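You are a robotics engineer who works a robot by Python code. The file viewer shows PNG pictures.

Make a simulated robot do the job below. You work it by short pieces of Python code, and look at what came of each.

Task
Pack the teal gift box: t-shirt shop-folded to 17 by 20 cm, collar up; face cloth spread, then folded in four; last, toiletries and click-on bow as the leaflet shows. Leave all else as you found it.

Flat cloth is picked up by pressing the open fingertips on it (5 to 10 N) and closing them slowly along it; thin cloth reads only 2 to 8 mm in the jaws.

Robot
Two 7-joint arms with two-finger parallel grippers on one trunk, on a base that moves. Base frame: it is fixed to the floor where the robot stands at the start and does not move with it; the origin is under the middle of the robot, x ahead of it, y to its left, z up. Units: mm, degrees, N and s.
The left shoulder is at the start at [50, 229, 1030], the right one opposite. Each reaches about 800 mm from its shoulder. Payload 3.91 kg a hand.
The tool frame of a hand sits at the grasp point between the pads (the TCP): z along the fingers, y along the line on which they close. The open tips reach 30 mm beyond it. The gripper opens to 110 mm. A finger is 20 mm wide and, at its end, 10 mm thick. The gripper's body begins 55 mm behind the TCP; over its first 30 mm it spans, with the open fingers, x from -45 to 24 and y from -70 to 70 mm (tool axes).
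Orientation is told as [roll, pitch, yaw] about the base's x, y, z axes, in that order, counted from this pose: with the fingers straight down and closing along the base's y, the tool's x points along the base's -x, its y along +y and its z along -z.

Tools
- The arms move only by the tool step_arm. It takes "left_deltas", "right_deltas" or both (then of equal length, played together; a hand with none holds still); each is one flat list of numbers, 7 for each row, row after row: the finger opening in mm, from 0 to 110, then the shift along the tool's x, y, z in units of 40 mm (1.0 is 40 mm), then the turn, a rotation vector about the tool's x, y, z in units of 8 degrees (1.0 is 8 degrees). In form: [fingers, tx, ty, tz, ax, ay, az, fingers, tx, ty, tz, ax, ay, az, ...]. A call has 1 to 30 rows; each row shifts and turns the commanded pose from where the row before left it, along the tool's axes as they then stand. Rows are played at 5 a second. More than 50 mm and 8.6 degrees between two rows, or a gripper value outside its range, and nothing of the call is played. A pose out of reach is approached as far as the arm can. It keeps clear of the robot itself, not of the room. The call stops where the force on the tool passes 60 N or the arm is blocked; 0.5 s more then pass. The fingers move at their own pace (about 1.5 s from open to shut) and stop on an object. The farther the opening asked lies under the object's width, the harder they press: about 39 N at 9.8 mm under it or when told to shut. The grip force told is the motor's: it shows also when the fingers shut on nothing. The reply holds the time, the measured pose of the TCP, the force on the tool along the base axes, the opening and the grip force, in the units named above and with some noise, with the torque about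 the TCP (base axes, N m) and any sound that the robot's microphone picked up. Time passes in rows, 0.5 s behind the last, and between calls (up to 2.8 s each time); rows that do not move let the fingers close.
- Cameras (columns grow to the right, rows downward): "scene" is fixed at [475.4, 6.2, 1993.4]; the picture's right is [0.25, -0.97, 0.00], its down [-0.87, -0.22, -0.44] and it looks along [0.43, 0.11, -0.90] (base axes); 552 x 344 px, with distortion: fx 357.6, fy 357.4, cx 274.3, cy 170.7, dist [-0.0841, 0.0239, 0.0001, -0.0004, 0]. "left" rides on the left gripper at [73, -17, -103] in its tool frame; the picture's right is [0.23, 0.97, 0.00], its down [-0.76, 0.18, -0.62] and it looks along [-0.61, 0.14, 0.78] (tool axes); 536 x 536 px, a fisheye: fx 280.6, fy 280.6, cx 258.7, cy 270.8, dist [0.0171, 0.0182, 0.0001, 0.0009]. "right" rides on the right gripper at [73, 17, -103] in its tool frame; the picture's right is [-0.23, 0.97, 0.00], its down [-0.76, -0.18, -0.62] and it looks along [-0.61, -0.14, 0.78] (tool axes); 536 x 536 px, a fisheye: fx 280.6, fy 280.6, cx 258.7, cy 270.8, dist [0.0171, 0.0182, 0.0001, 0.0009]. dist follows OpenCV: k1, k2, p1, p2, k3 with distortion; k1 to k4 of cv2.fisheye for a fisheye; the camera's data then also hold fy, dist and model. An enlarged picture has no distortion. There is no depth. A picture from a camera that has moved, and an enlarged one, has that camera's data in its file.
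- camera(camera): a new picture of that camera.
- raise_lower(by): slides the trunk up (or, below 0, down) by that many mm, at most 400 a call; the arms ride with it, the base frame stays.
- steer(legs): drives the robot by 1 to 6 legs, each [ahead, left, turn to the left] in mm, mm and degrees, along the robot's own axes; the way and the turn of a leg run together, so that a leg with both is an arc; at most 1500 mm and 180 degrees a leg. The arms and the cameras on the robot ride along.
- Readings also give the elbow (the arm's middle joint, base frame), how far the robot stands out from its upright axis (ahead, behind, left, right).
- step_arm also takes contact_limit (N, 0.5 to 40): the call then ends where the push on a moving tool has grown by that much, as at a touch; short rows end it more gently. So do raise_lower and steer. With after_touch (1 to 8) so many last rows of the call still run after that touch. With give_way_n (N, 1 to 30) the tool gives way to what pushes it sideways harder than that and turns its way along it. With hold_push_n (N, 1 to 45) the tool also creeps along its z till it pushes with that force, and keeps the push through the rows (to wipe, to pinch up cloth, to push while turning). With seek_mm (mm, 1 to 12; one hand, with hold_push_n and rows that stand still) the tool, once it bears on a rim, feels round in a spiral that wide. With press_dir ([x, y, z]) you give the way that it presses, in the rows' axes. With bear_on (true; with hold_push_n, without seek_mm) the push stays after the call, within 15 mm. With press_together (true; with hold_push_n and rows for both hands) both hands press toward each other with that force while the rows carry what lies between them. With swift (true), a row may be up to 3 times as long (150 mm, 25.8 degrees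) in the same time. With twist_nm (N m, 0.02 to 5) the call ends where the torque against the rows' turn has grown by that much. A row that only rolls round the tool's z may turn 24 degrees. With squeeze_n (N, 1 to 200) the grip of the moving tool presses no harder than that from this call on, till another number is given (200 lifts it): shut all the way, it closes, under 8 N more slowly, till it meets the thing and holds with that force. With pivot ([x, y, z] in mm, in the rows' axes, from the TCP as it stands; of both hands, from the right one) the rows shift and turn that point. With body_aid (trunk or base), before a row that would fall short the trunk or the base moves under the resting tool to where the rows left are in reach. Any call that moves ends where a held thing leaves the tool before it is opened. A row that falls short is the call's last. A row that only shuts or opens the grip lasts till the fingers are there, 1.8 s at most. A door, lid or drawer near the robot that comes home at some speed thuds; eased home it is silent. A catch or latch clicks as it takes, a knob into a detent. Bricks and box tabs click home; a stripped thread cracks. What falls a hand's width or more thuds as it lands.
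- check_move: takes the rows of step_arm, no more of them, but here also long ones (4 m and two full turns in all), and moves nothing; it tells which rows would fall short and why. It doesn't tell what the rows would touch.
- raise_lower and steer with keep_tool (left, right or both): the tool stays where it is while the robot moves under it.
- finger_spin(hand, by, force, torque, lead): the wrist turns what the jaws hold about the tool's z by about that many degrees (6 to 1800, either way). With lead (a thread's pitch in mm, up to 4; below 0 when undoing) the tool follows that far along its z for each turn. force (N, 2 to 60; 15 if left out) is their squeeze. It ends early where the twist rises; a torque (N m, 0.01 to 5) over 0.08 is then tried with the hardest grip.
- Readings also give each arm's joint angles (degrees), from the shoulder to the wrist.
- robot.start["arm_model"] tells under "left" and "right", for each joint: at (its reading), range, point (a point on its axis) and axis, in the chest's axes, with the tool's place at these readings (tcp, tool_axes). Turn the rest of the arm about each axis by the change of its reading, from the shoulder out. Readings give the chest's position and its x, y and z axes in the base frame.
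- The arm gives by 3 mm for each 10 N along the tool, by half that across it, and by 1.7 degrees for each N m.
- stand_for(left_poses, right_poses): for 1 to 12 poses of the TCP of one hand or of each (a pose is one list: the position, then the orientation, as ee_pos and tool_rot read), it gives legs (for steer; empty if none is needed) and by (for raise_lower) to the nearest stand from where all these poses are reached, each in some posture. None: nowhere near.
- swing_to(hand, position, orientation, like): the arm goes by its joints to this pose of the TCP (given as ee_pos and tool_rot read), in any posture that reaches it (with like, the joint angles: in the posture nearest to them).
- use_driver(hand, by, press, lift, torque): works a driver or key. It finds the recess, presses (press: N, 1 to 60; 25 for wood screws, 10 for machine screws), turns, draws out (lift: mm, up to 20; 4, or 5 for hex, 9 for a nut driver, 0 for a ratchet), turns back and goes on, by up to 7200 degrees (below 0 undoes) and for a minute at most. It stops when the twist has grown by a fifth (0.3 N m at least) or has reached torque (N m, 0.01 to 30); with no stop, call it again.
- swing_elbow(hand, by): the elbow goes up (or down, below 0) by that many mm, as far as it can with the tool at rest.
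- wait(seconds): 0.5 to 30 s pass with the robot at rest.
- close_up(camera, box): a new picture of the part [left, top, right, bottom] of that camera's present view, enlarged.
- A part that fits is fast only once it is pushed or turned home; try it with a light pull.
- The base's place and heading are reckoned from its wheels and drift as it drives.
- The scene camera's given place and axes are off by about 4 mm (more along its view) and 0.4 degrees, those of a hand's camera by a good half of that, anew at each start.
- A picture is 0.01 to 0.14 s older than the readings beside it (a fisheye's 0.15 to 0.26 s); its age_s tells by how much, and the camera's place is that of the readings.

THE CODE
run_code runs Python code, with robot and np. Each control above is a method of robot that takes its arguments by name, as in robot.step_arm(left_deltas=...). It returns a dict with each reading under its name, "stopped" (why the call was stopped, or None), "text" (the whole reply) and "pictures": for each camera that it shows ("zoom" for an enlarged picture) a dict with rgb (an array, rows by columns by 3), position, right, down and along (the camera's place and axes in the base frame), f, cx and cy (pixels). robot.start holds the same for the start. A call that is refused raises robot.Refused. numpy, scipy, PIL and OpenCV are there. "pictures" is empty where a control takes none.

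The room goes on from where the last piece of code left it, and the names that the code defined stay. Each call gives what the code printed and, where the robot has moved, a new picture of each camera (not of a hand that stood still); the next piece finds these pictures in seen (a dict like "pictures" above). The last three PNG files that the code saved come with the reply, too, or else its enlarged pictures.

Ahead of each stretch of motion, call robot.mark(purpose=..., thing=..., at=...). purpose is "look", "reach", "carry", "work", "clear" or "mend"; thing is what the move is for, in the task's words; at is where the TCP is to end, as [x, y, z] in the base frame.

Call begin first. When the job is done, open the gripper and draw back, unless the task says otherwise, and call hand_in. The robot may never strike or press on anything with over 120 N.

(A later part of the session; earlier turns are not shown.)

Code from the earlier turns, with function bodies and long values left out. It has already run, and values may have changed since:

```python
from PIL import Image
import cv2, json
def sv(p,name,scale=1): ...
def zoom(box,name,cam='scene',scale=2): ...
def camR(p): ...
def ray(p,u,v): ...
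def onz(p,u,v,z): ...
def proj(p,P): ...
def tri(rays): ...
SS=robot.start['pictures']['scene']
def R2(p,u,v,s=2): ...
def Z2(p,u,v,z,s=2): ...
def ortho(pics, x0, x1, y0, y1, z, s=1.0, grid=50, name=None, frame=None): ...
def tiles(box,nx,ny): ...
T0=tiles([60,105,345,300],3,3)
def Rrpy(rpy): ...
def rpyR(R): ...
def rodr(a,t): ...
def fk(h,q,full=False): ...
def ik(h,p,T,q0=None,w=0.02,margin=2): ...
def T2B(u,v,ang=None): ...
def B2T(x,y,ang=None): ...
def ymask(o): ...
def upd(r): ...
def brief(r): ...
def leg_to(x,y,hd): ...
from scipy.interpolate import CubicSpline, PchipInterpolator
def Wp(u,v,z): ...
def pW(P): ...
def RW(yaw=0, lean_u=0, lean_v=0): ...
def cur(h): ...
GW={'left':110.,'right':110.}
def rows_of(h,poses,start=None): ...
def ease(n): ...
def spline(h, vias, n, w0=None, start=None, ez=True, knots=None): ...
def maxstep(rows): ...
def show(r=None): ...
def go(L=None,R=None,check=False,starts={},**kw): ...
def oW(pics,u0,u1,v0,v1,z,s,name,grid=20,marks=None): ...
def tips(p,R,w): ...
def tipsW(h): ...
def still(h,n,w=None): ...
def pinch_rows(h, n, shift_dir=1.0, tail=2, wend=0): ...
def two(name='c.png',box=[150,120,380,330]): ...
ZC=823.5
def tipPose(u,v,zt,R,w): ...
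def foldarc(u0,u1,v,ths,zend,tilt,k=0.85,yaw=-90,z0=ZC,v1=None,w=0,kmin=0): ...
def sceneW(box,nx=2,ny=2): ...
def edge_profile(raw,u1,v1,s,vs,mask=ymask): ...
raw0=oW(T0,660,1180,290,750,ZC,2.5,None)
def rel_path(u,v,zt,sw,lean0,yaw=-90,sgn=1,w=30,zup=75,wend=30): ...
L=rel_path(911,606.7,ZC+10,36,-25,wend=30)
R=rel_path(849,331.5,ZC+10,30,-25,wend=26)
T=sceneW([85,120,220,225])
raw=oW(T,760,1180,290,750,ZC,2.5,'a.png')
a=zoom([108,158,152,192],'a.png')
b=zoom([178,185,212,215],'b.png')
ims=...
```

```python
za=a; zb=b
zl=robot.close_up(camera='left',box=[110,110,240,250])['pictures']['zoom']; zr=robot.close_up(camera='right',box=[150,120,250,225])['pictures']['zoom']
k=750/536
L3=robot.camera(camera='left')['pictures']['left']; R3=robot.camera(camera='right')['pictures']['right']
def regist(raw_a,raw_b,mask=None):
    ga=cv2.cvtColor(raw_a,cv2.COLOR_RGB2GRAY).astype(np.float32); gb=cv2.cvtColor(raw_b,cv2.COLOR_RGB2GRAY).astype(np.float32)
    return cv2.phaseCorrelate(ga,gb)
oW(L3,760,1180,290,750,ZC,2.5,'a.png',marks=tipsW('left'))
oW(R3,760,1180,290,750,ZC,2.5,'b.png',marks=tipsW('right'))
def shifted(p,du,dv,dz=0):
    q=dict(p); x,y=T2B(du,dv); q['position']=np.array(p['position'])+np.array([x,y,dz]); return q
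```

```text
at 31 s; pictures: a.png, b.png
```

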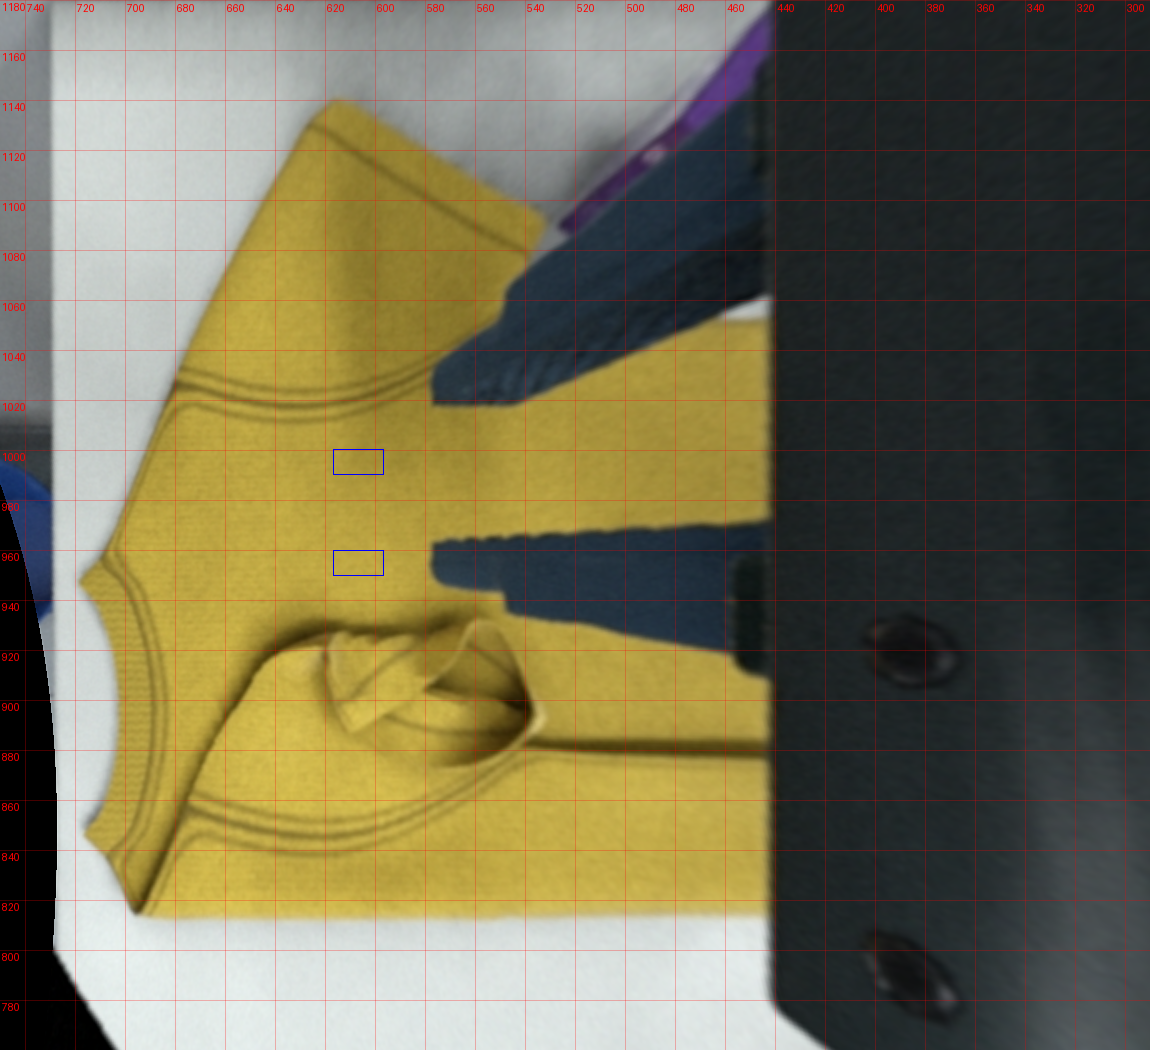

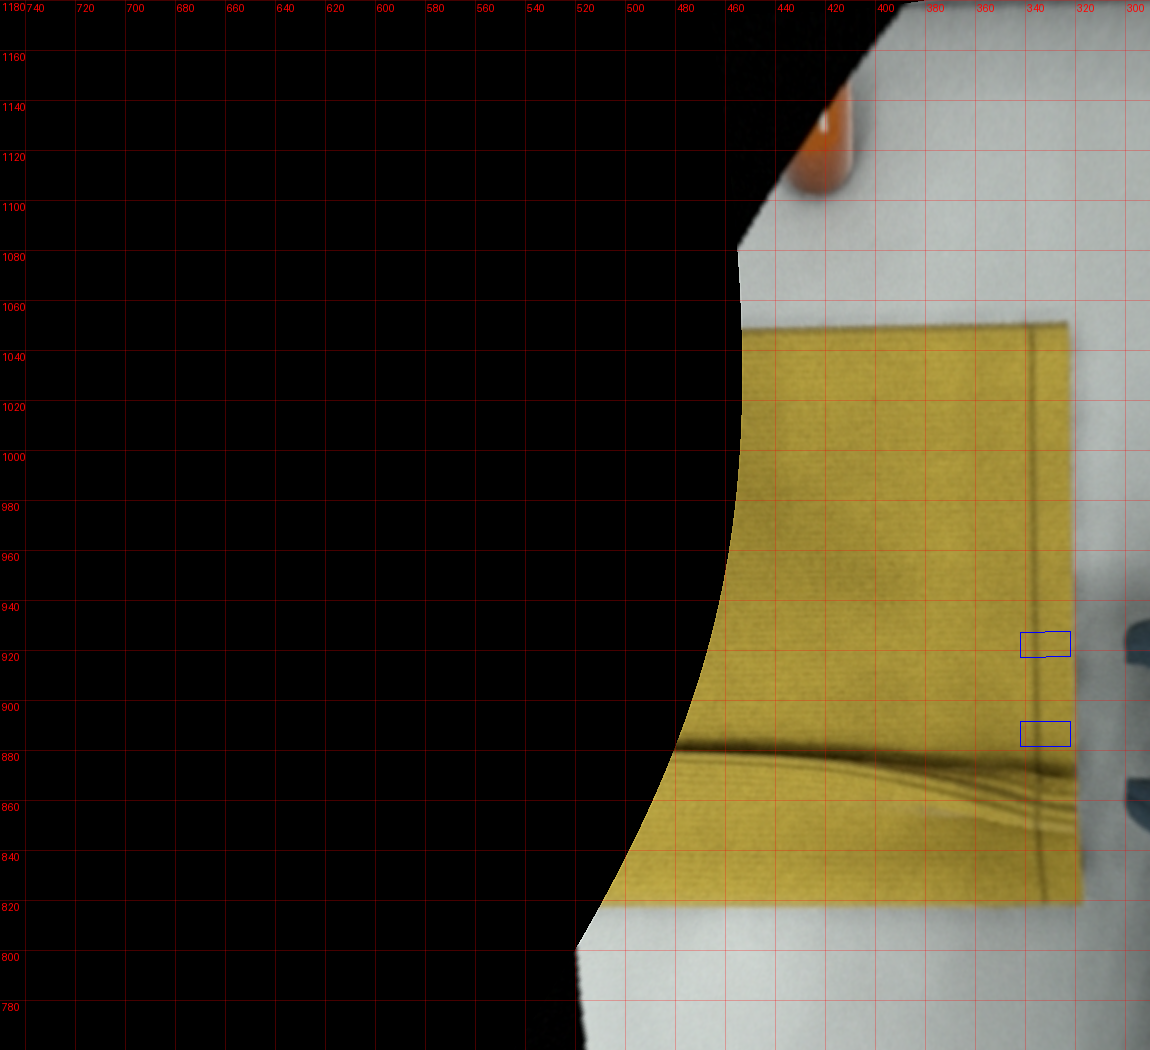

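```python
robot.mark(purpose='work',thing='t-shirt (smooth sleeve and hem corner flat)',at=list(Wp(990,590,875)))
RL=RW(-30); RRr=RW(-90)
L=spline('left',[tipPose(885,596,ZC+62,RW(-48),36),tipPose(850,591,ZC+32,RL,36),tipPose(848,591,ZC+10,RL,36)],12)
R=spline('right',[tipPose(855,332,ZC+52,RRr,6),tipPose(832,332,ZC+28,RRr,1),tipPose(831,332,ZC+9.5,RRr,1)],12)
for f in np.linspace(0,1,13)[1:]:
    L.append(tipPose(848+135*f,591,ZC+np.interp(f,[0,.35,.75,1],[10,6.5,5.5,5.5]),RL,36))
    R.append(tipPose(831+68*f,332,ZC+np.interp(f,[0,.35,.75,1],[9.5,7,5.5,5.5]),RRr,1))
for du,dz in((8,12),(14,28),(18,50),(20,68)):
    L.append(tipPose(983+du,591+dz*0.1,ZC+dz,RW(-30-dz*0.25),36)); R.append(tipPose(899+du*1.5,332,ZC+dz,RRr,min(26,dz/2)))
go(L,R,check=True)
r=go(L,R)
T=sceneW([85,120,220,225])
raw=oW(T,760,1180,290,750,ZC,2.5,'a.png')
print(edge_profile(raw,1180,750,2.5,range(330,700,40)))
```

```text
{'left_deltas': array([22.5,  7.1]), 'right_deltas': array([22.8,  0.1])}
every row is in reach
t=37.8 stopped=None
  left W [1002.5  598.3  922.2] rpyW [  0.    0.2 -46.9] F [0.3, 0.2, -0.3] w 35.3 gf 0.0 elbW [ 754.3  767.5 1119.8] q [ 91.  14. -93.  53.  92. -89.  -9.]
  right W [929.3 332.2 920.8] rpyW [ -0.1  -0.1 -90.2] F [-0.5, 0.1, -0.7] w 25.4 gf 0.1 elbW [ 734.   104.4 1118.1] q [ 90.  32. -92.  84. -90.  89. -37.]
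  >> left joints allow a turn about the tool's z of: [160.0, -180.0] | right joints allow a turn about the tool's z of: [210.0, -130.0]
[(330, np.float64(885.2), np.float64(1097.6)), (370, np.float64(884.0), np.float64(1096.0)), (410, np.float64(883.2), np.float64(1027.6)), (450, np.float64(882.4), np.float64(1030.8)), (490, np.float64(882.4), np.float64(1051.6)), (530, np.float64(883.2), np.float64(1090.0)), (570, np.float64(885.6), np.float64(1152.4)), (610, np.float64(886.0), np.float64(1180.0)), (650, np.float64(886.0), np.float64(1131.2)), (690, np.float64(887.2), np.float64(1048.4))]
at 38 s; pictures: scene, right, left, a.png
```

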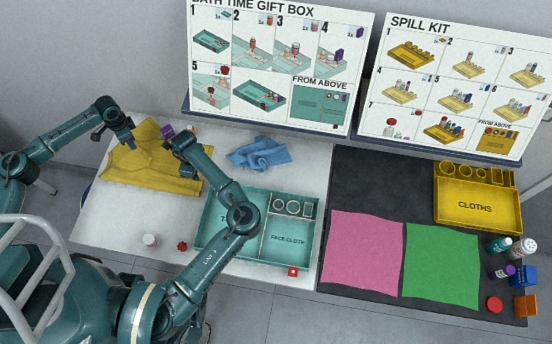

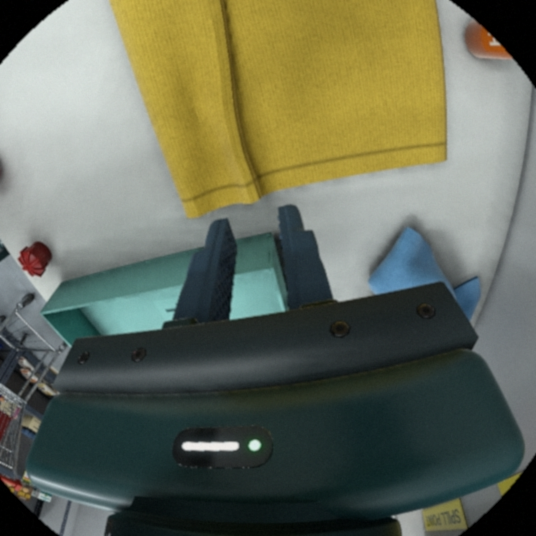

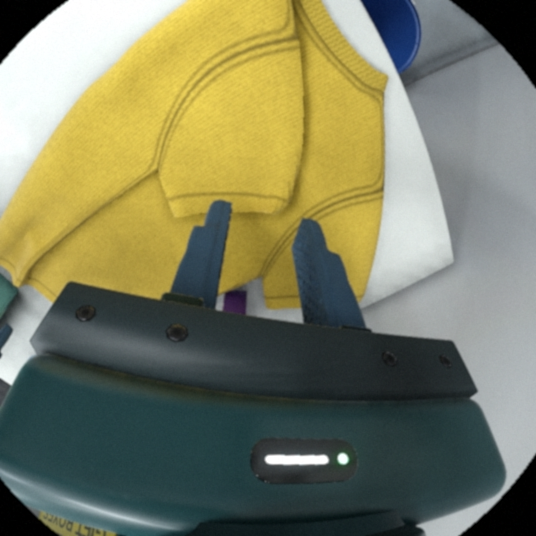

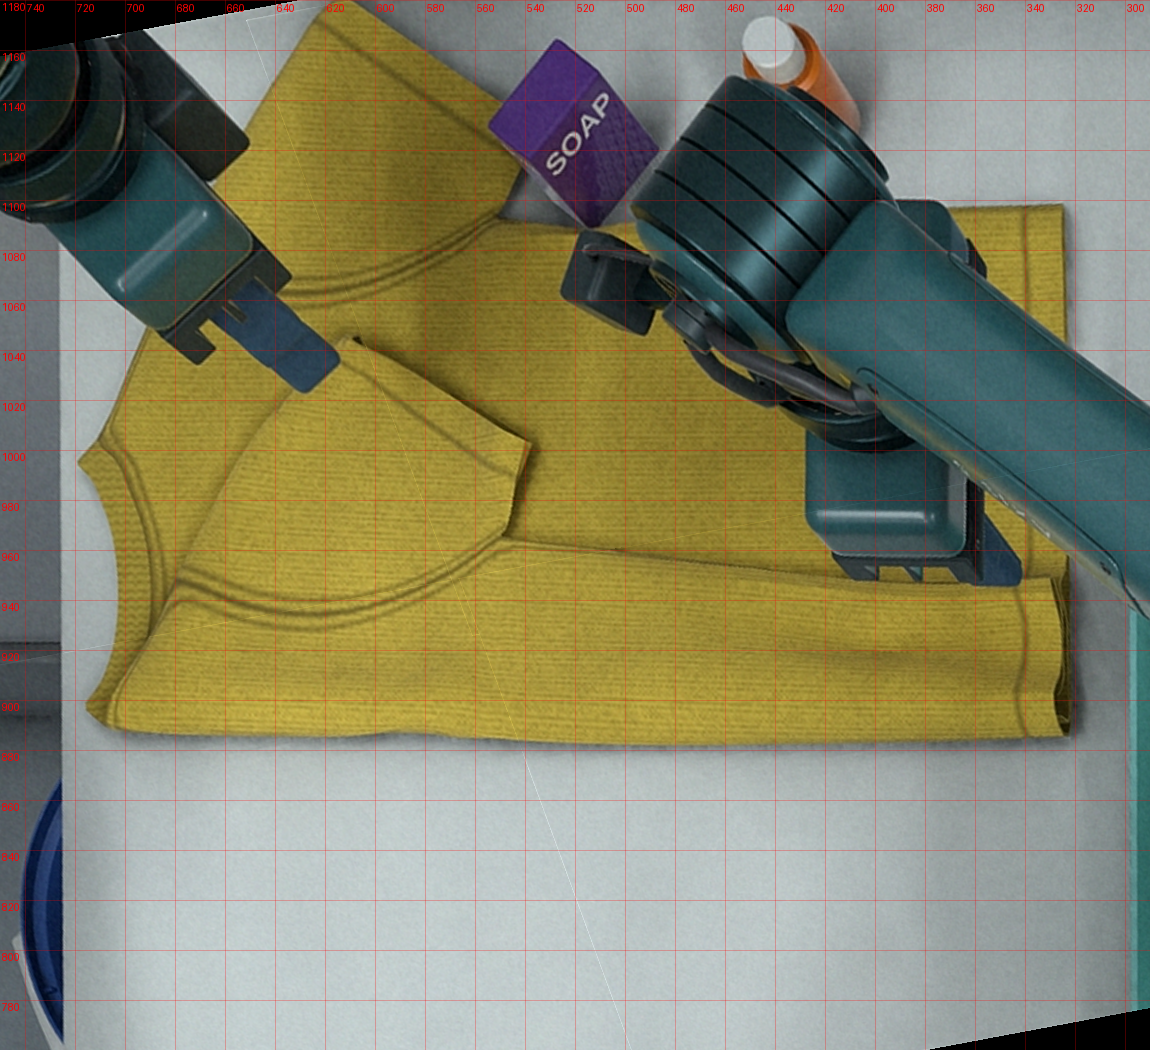

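```python
L4=robot.camera(camera='left')['pictures']['left']; R4=robot.camera(camera='right')['pictures']['right']
zl=[robot.close_up(camera='left',box=b)['pictures']['zoom'] for b in([120,20,300,240],[240,0,420,200],[230,170,400,320])]
zr=[robot.close_up(camera='right',box=b)['pictures']['zoom'] for b in([150,60,310,230],[300,60,460,200])]
oW([L4]+zl,840,1200,300,740,ZC,2.5,'a.png',marks=tipsW('left'))
oW([R4]+zr,840,1200,300,740,ZC,2.5,'b.png',marks=tipsW('right'))
print(pW(L4['position']),pW(R4['position']),pW(SS['position']))
c=zoom([185,165,215,200],'c.png')
```

```text
[ 940.7  640.5 1025.7] [ 947.3  405.7 1022.4] [ 474.8  -24.1 1993.4]
c.png 9.84 times; it has an f, cx and cy of its own 3518.0 1009.8 56.7 (347, 552, 3)
at 38 s; pictures: a.png, b.png, c.png
```

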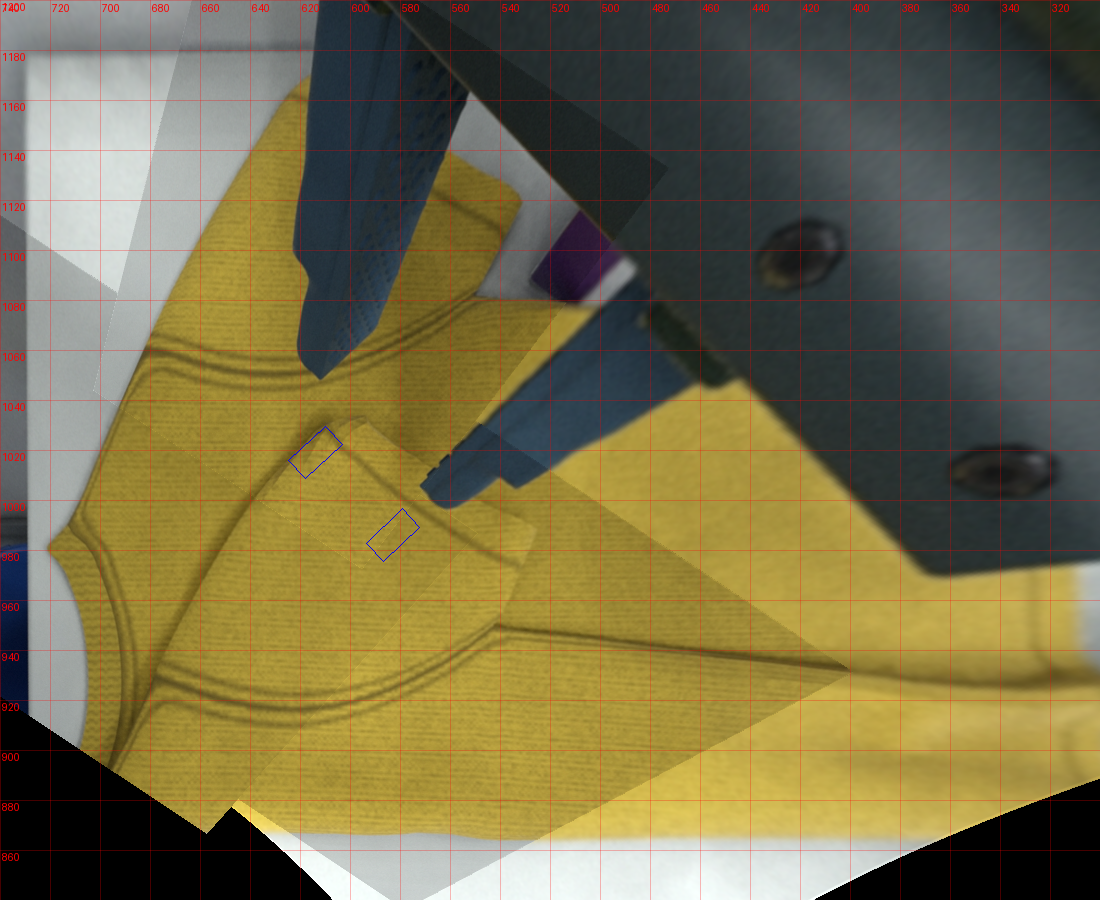

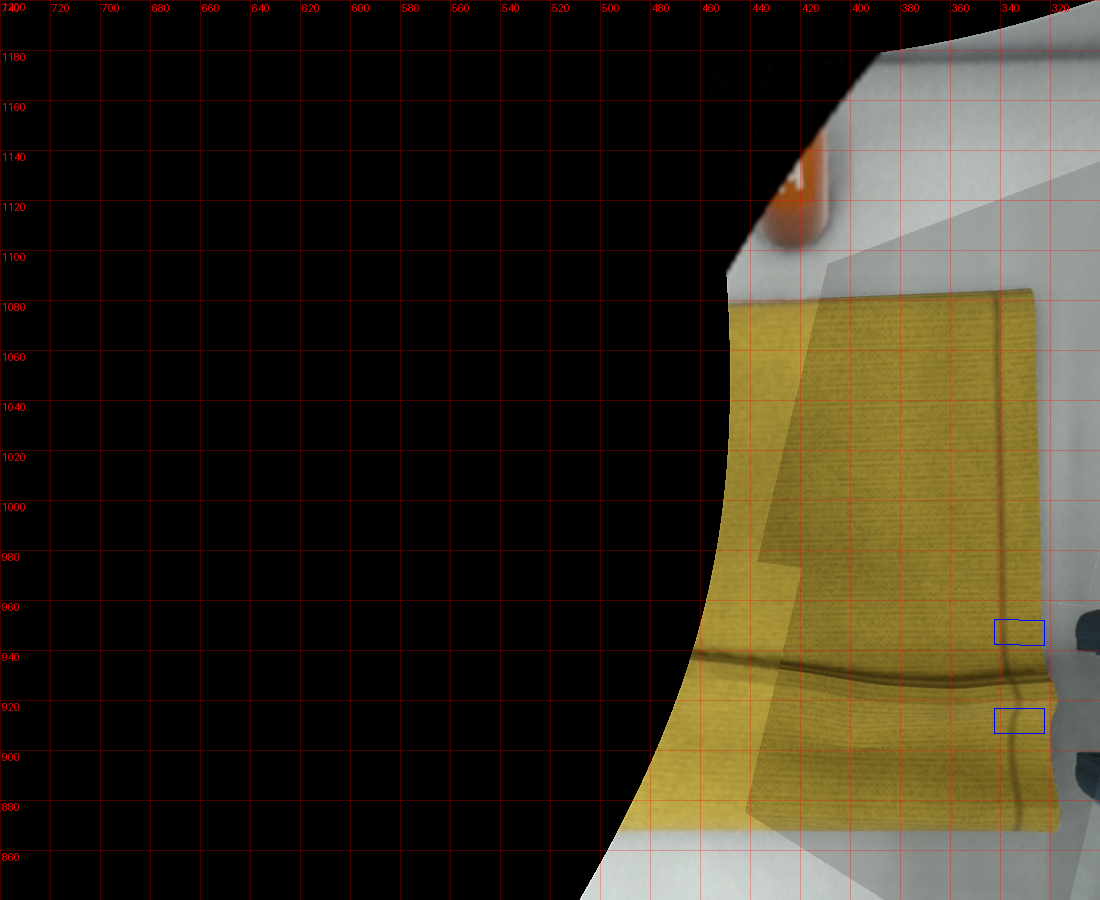

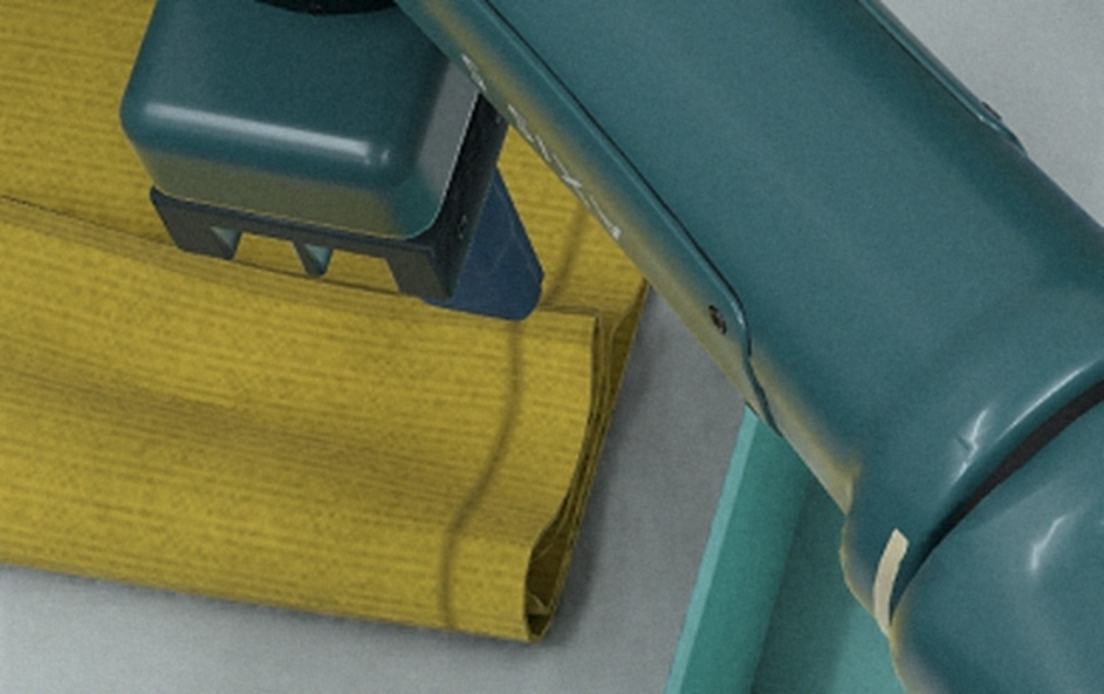

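```python
def RWl(yaw,lean):
    # lean in the closing plane: >0 fingers point toward tool +y
    a=np.radians(yaw+90); return RW(yaw,lean_u=lean*np.cos(a),lean_v=lean*np.sin(a))
robot.mark(purpose='mend',thing='t-shirt (slide back, re-lay near fold)',at=list(Wp(1002,573,858)))
L=spline('left',[tipPose(1002,576,ZC+36,RWl(-112,2),27),tipPose(1002,573,ZC+16,RWl(-120,2),27)],14)
R=spline('right',[tipPose(923,334,ZC+36,RWl(-90,2),24),tipPose(923,334,ZC+19,RWl(-90,2),24)],14)
go(L,R,check=True)
r=go(L,R); two()
```

```text
{'left_deltas': array([10.1,  6.9]), 'right_deltas': array([4.6, 0.3])}
every row is in reach
t=41.0 stopped=None
  left W [1001.1  572.7  869.6] rpyW [   2.1    0.2 -120.1] F [-0.4, 0.2, -0.3] w 28.1 gf 0.1 elbW [ 755.3  754.2 1093. ] q [ 85.  12. -93.  53.  88. -82. -79.]
  right W [921.7 333.3 872. ] rpyW [  1.9   0.3 -89.8] F [-0.4, -0.3, -0.4] w 23.8 gf 0.0 elbW [ 729.6   98.9 1097. ] q [ 85.  33. -94.  87. -95.  82. -35.]
  >> left joints allow a turn about the tool's z of: [90.0, -250.0] | right joints allow a turn about the tool's z of: [210.0, -130.0]
at 41 s; pictures: scene, right, left, c.png
```

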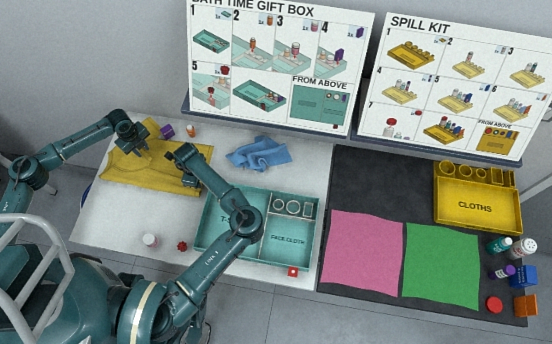

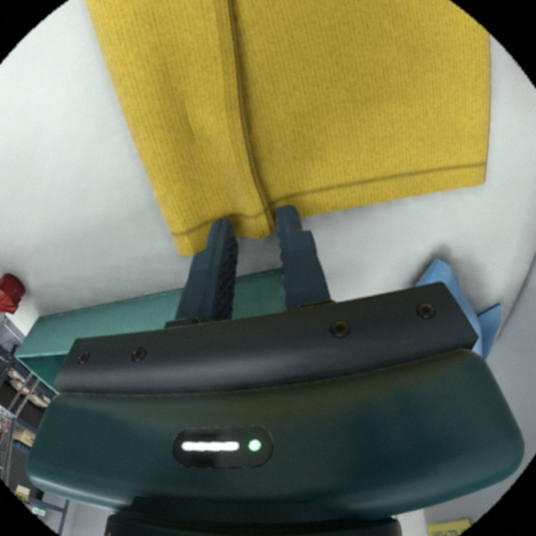

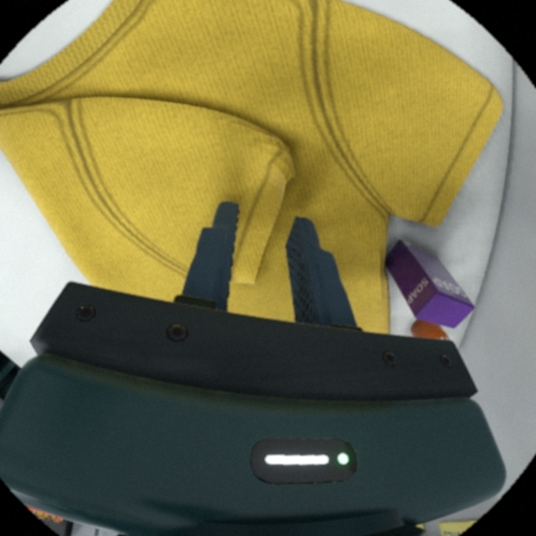

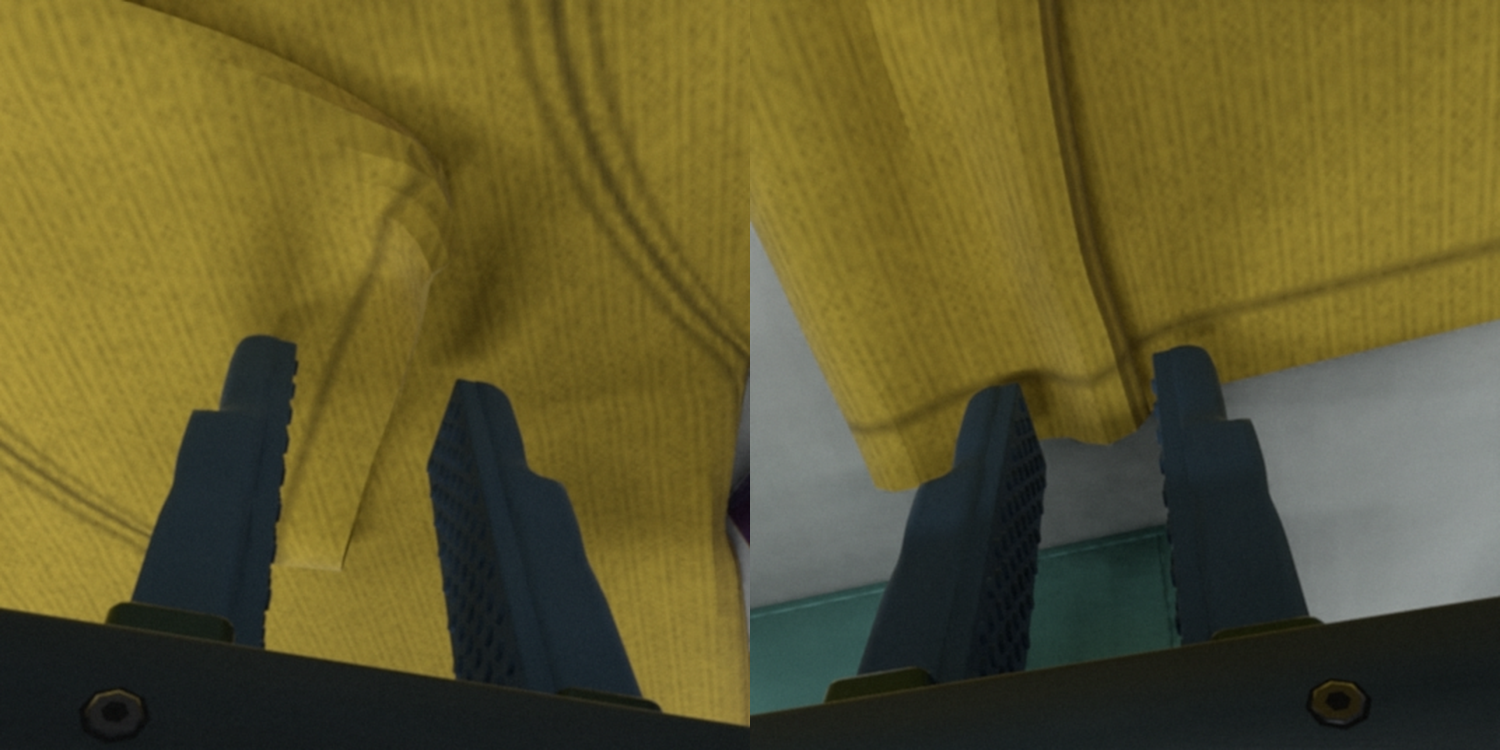

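```python
r=go(still('left',7),still('right',7),hold_push_n=5); two()
```

```text
t=42.7 stopped=None
  left W [1001.3  572.8  856.2] rpyW [   2.1    0.3 -119.9] F [-0.8, 0.4, 4.4] w 28.1 gf 0.7 elbW [ 755.6  752.4 1084.8] q [ 84.  12. -94.  52.  87. -80. -80.]
  right W [922.6 333.6 857.2] rpyW [  1.9   0.3 -89.8] F [-0.8, 0.2, 1.4] w 23.8 gf 0.0 elbW [ 730.   100.7 1088.8] q [ 84.  33. -94.  86. -96.  81. -35.]
  >> left joints allow a turn about the tool's z of: [90.0, -250.0] | right joints allow a turn about the tool's z of: [210.0, -130.0]
at 43 s; pictures: scene, right, left, c.png
```

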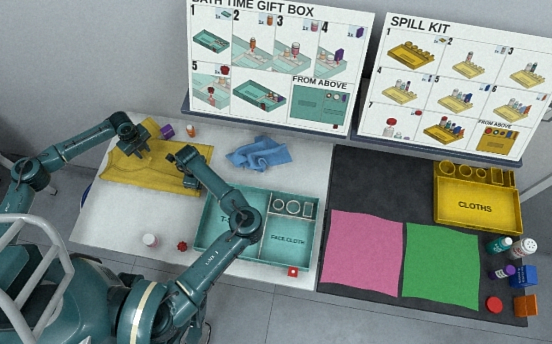

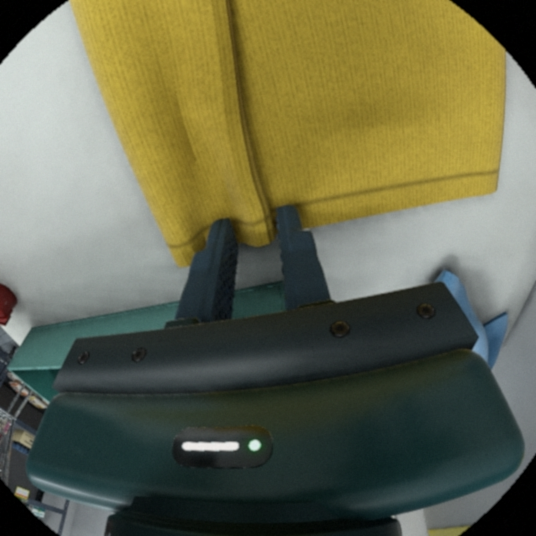

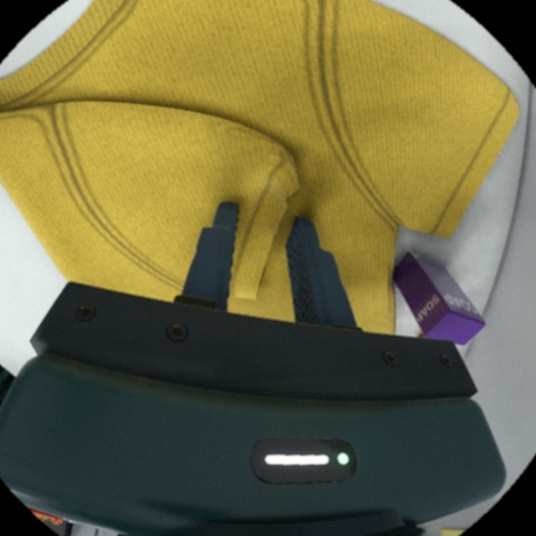

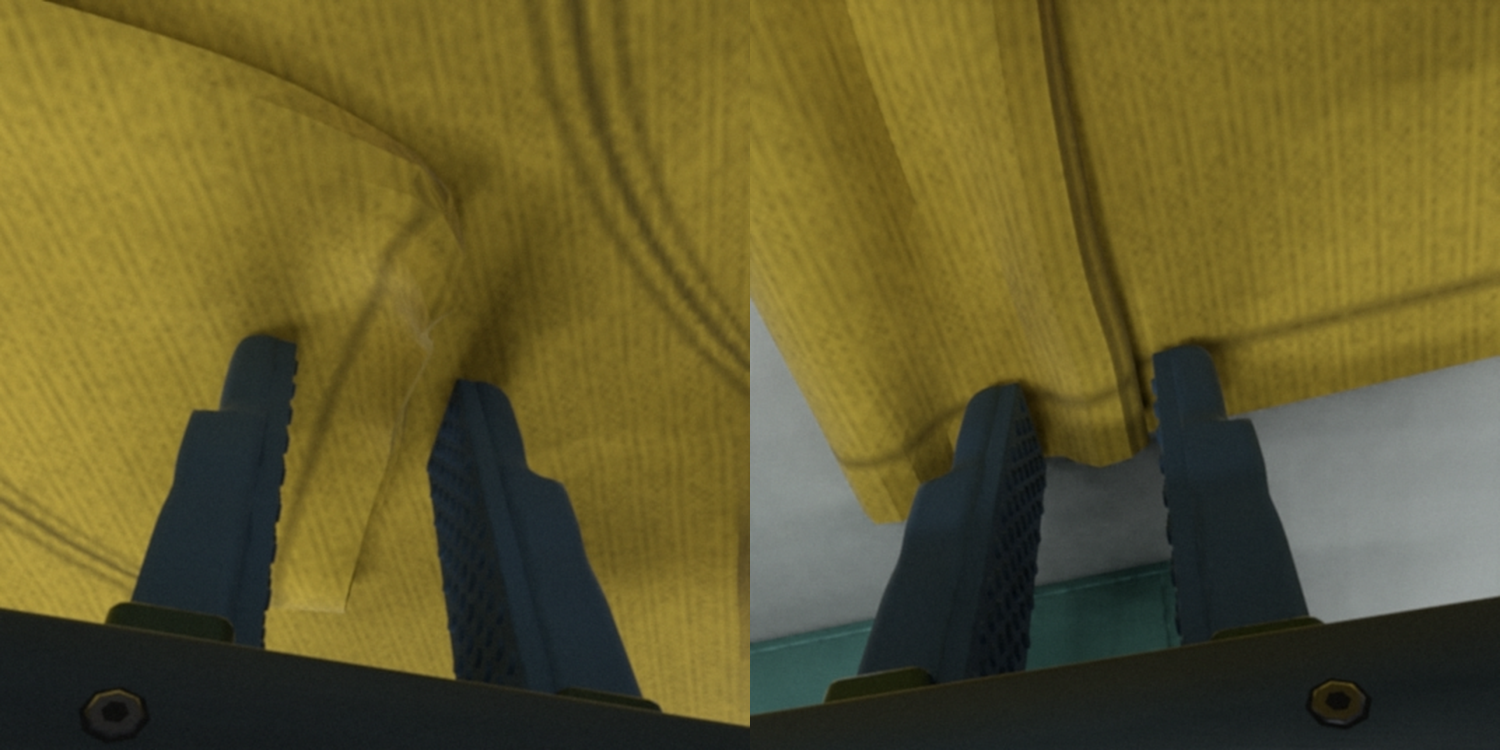

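```python
def slide(h,du,dv,n,dz=0):
    p,R=cur(h); d=Wp(du,dv,dz); return [(p+d*s,R,GW[h]) for s in ease(n)]
robot.mark(purpose='mend',thing='t-shirt (slide back)',at=list(Wp(896,574,856)))
r=go(slide('left',-105,1,14),slide('right',-105,1,14),hold_push_n=5)
T=sceneW([70,120,220,255])
raw=oW(T,660,1180,280,750,ZC,2.2,'a.png')
print(edge_profile(raw,1180,750,2.2,range(330,700,40)))
```

```text
t=45.9 stopped=None
  left W [898.1 573.2 856.2] rpyW [   1.9    0.2 -119.9] F [1.3, 0.6, 4.6] w 27.7 gf 0.1 elbW [ 733.2  828.  1083.9] q [ 83.  26. -94.  88.  83. -82. -58.]
  right W [818.6 335.  856.2] rpyW [  2.3   0.3 -89.7] F [0.8, 0.9, 5.2] w 23.8 gf 0.1 elbW [ 702.    57.5 1086.9] q [  83.   42.  -95.  113. -101.   82.  -18.]
  >> left joints allow a turn about the tool's z of: [110.0, -230.0] | right joints allow a turn about the tool's z of: [190.0, -150.0]
[(330, np.float64(781.8), np.float64(997.7)), (370, np.float64(781.4), np.float64(997.7)), (410, np.float64(781.4), np.float64(997.7)), (450, np.float64(781.4), np.float64(997.3)), (490, np.float64(781.8), np.float64(995.9)), (530, np.float64(782.7), np.float64(995.0)), (570, np.float64(785.9), np.float64(1053.6)), (610, np.float64(786.4), np.float64(1078.6)), (650, np.float64(787.3), np.float64(1034.5)), (690, np.float64(787.7), np.float64(912.3))]
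at 46 s; pictures: scene, right, left, a.png
```

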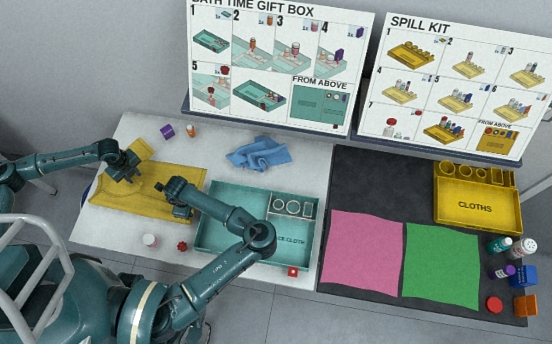

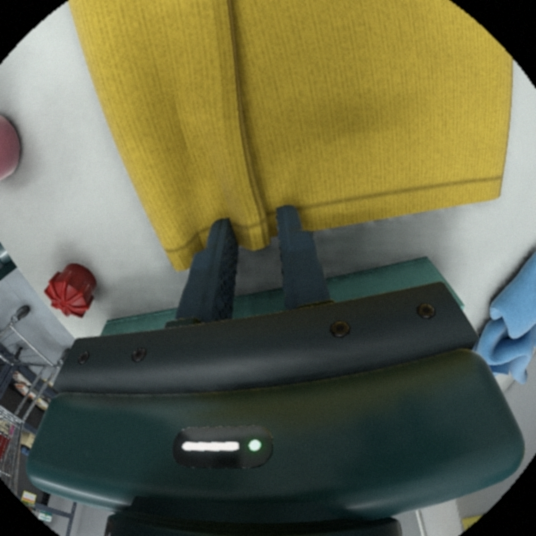

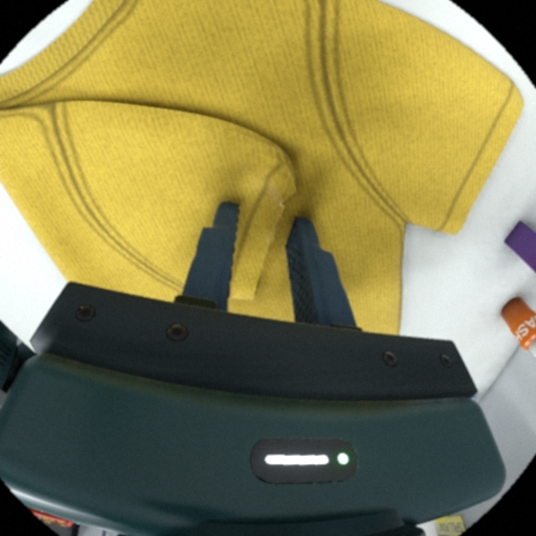

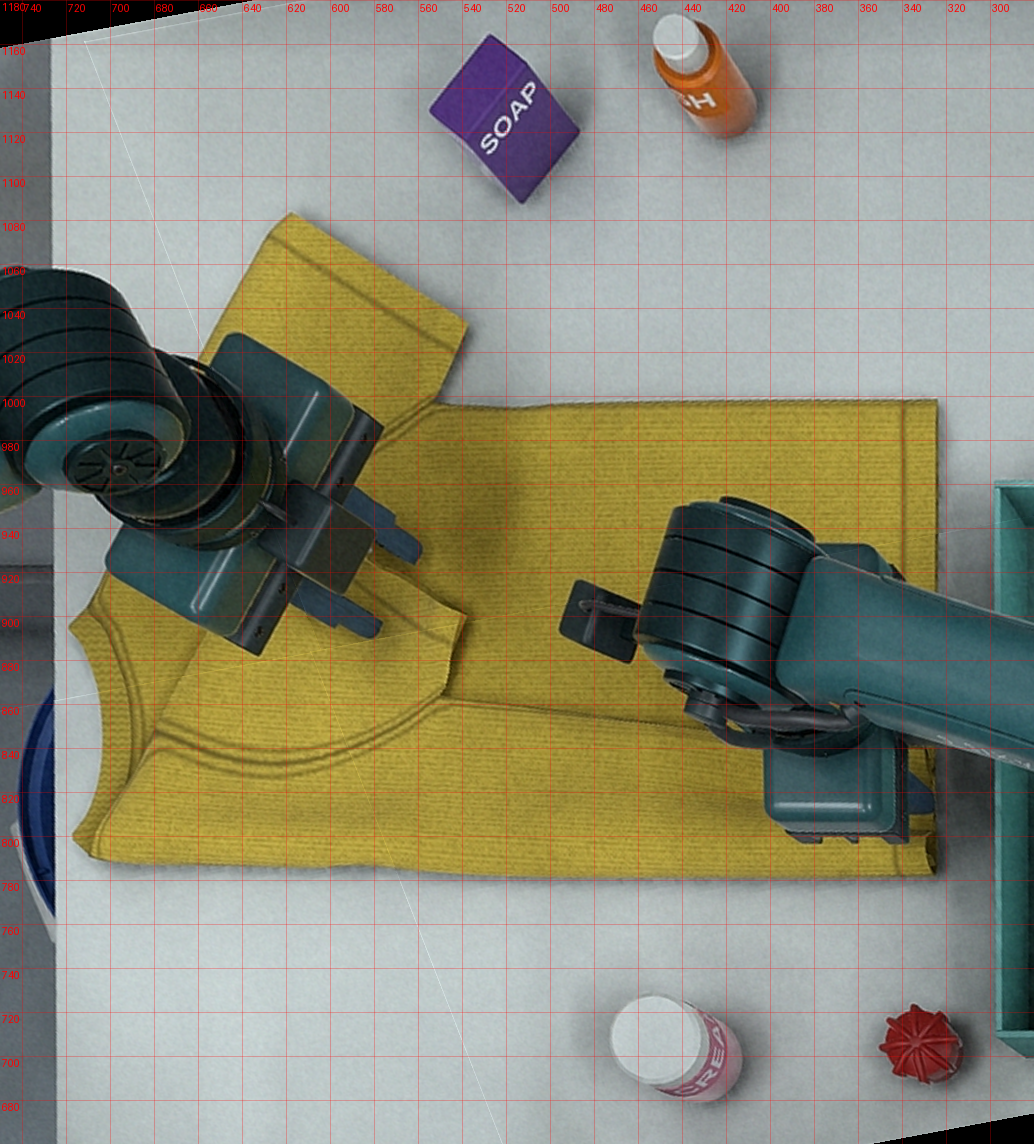

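```python
show()
robot.mark(purpose='mend',thing='t-shirt (grip near flap edge)',at=list(Wp(887,579,856)))
r=go(pinch_rows('left',6,shift_dir=-1),pinch_rows('right',6,shift_dir=-1)); two()
```

```text
t=45.9 stopped=None
  left W [898.1 573.2 856.2] rpyW [   1.9    0.2 -119.9] F [1.3, 0.6, 4.6] w 27.7 gf 0.1 elbW [ 733.2  828.  1083.9] q [ 83.  26. -94.  88.  83. -82. -58.]
  right W [818.6 335.  856.2] rpyW [  2.3   0.3 -89.7] F [0.8, 0.9, 5.2] w 23.8 gf 0.1 elbW [ 702.    57.5 1086.9] q [  83.   42.  -95.  113. -101.   82.  -18.]
  >> left joints allow a turn about the tool's z of: [110.0, -230.0] | right joints allow a turn about the tool's z of: [190.0, -150.0]
t=48.1 stopped=None
  left W [886.6 579.2 855.8] rpyW [   2.1    0.  -120.1] F [1.4, 0.1, 5.0] w 2.6 gf 39.5 elbW [ 728.8  838.4 1084.1] q [ 83.  28. -94.  92.  82. -81. -57.]
  right W [807.6 335.1 855.7] rpyW [  2.4   0.  -90. ] F [0.6, 0.2, 5.3] w 2.3 gf 39.3 elbW [ 700.    54.6 1087.1] q [  82.   43.  -96.  115. -102.   82.  -16.]
  >> left joints allow a turn about the tool's z of: [110.0, -230.0] | right joints allow a turn about the tool's z of: [190.0, -150.0]
at 48 s; pictures: scene, right, left, c.png
```

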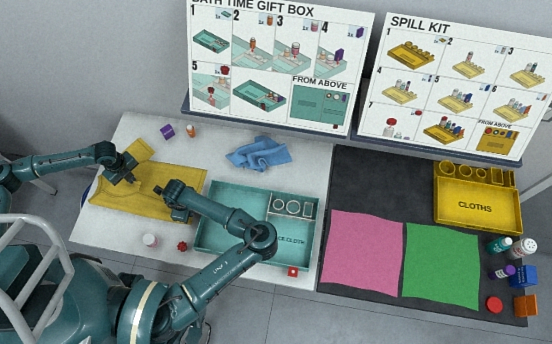

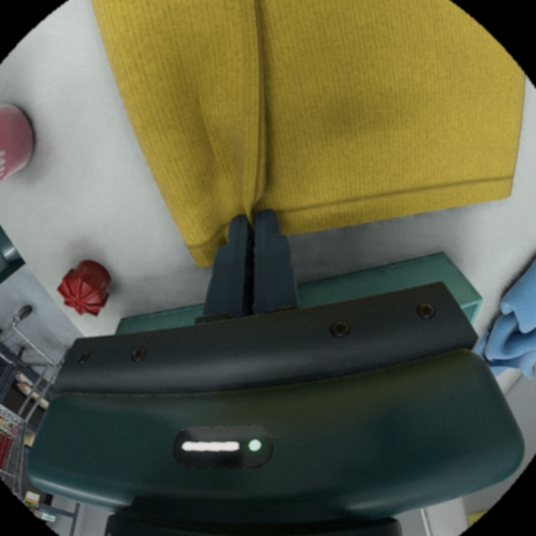

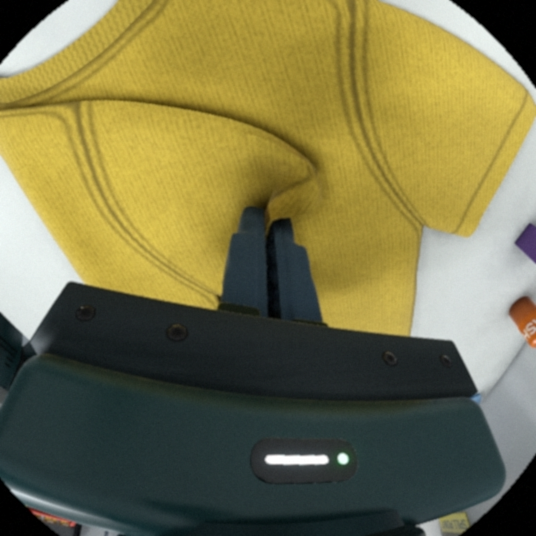

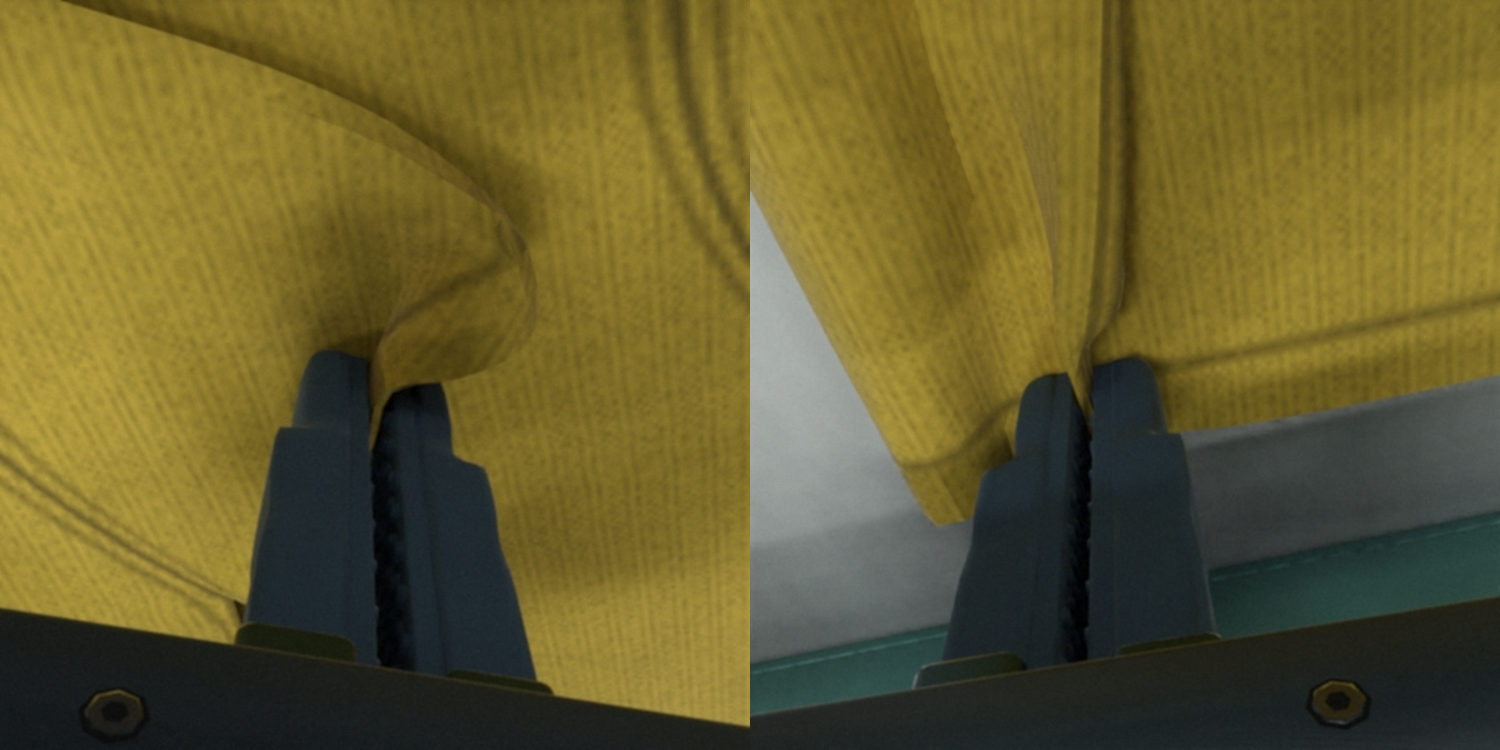

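```python
def tip_path(pts,n,yaw,w=0,ez=True):
    # pts rows: u,v,h(above ZC),lean ; equal time between the points
    pts=np.array(pts,float); k=np.linspace(0,1,len(pts)); s=ease(n) if ez else np.arange(1,n+1)/n
    q=CubicSpline(k,pts,bc_type='natural')(np.clip(s,0,1))
    return [tipPose(a[0],a[1],ZC+a[2],RWl(yaw,a[3]),w) for a in q]
def tipW(h):
    p,R=cur(h); return pW(p+R[:,2]*30)-[0,0,ZC]
print(tipW('left'),tipW('right'))
L=tip_path([[887.5,579,2.5,2],[858,579,42,2],[812,579,88,2],[768,579,120,2],[738,579,102,0],[754,579,97,-8],[790,579,66,-22],[822,579,34,-33],[840,579,14,-38]],28,-120)
R=tip_path([[808.7,335,2.3,2],[798,335,20,2],[782,335,40,2],[765,335,54,2],[740,335,36,0],[750,335,36,-8],[764,335,29,-22],[775,335,20,-33],[782,335,13,-38]],28,-90)
go(L,R,check=True)
```

```text
[887.5 578.7   2.3] [808.8 335.1   2.2]
{'left_deltas': array([22.4,  5.1]), 'right_deltas': array([13.3,  5.1])}
every row is in reach
at 48 s; pictures: scene
```

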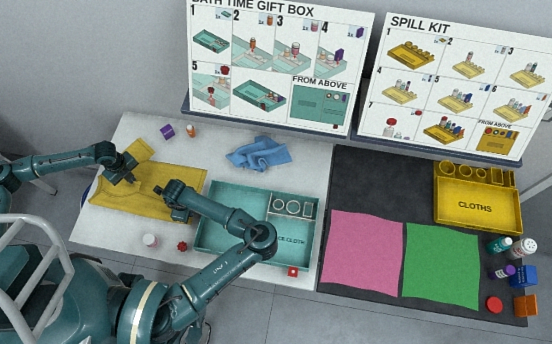

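```python
robot.mark(purpose='mend',thing='t-shirt (re-lay near fold)',at=list(L[-1][0]))
FL,FR=L,R
r=go(FL[:14],FR[:14])
T=sceneW([70,140,220,255])
raw=oW(T,660,1100,280,750,ZC,2.4,'a.png')
print(edge_profile(raw,1100,750,2.4,range(330,700,40)))
```

```text
t=51.4 stopped=None
  left W [737.9 579.4 952.4] rpyW [  -0.2    0.1 -120.1] F [-0.8, 0.1, -0.6] w 2.6 gf 39.5 elbW [ 708.4  877.8 1130.8] q [ 92.  36. -88. 126.  94. -92. -32.]
  right W [740.4 334.2 887.2] rpyW [ -0.4  -0.1 -89.5] F [-0.8, 0.2, -0.4] w 2.3 gf 38.8 elbW [ 687.8   39.4 1098.1] q [ 85.  47. -94. 129. -97.  87.  -7.]
  >> left joints allow a turn about the tool's z of: [140.0, -200.0] | right joints allow a turn about the tool's z of: [180.0, -160.0]
[(330, np.float64(749.2), np.float64(992.9)), (370, np.float64(860.8), np.float64(992.9)), (410, np.float64(873.3), np.float64(992.9)), (450, np.float64(744.2), np.float64(992.5)), (490, np.float64(746.7), np.float64(992.1)), (530, np.float64(751.7), np.float64(991.7)), (570, np.float64(759.6), np.float64(1050.0)), (610, np.float64(752.9), np.float64(1075.0)), (650, np.float64(757.1), np.float64(1031.2)), (690, np.float64(879.2), np.float64(945.4))]
at 52 s; pictures: scene, right, left, a.png
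```

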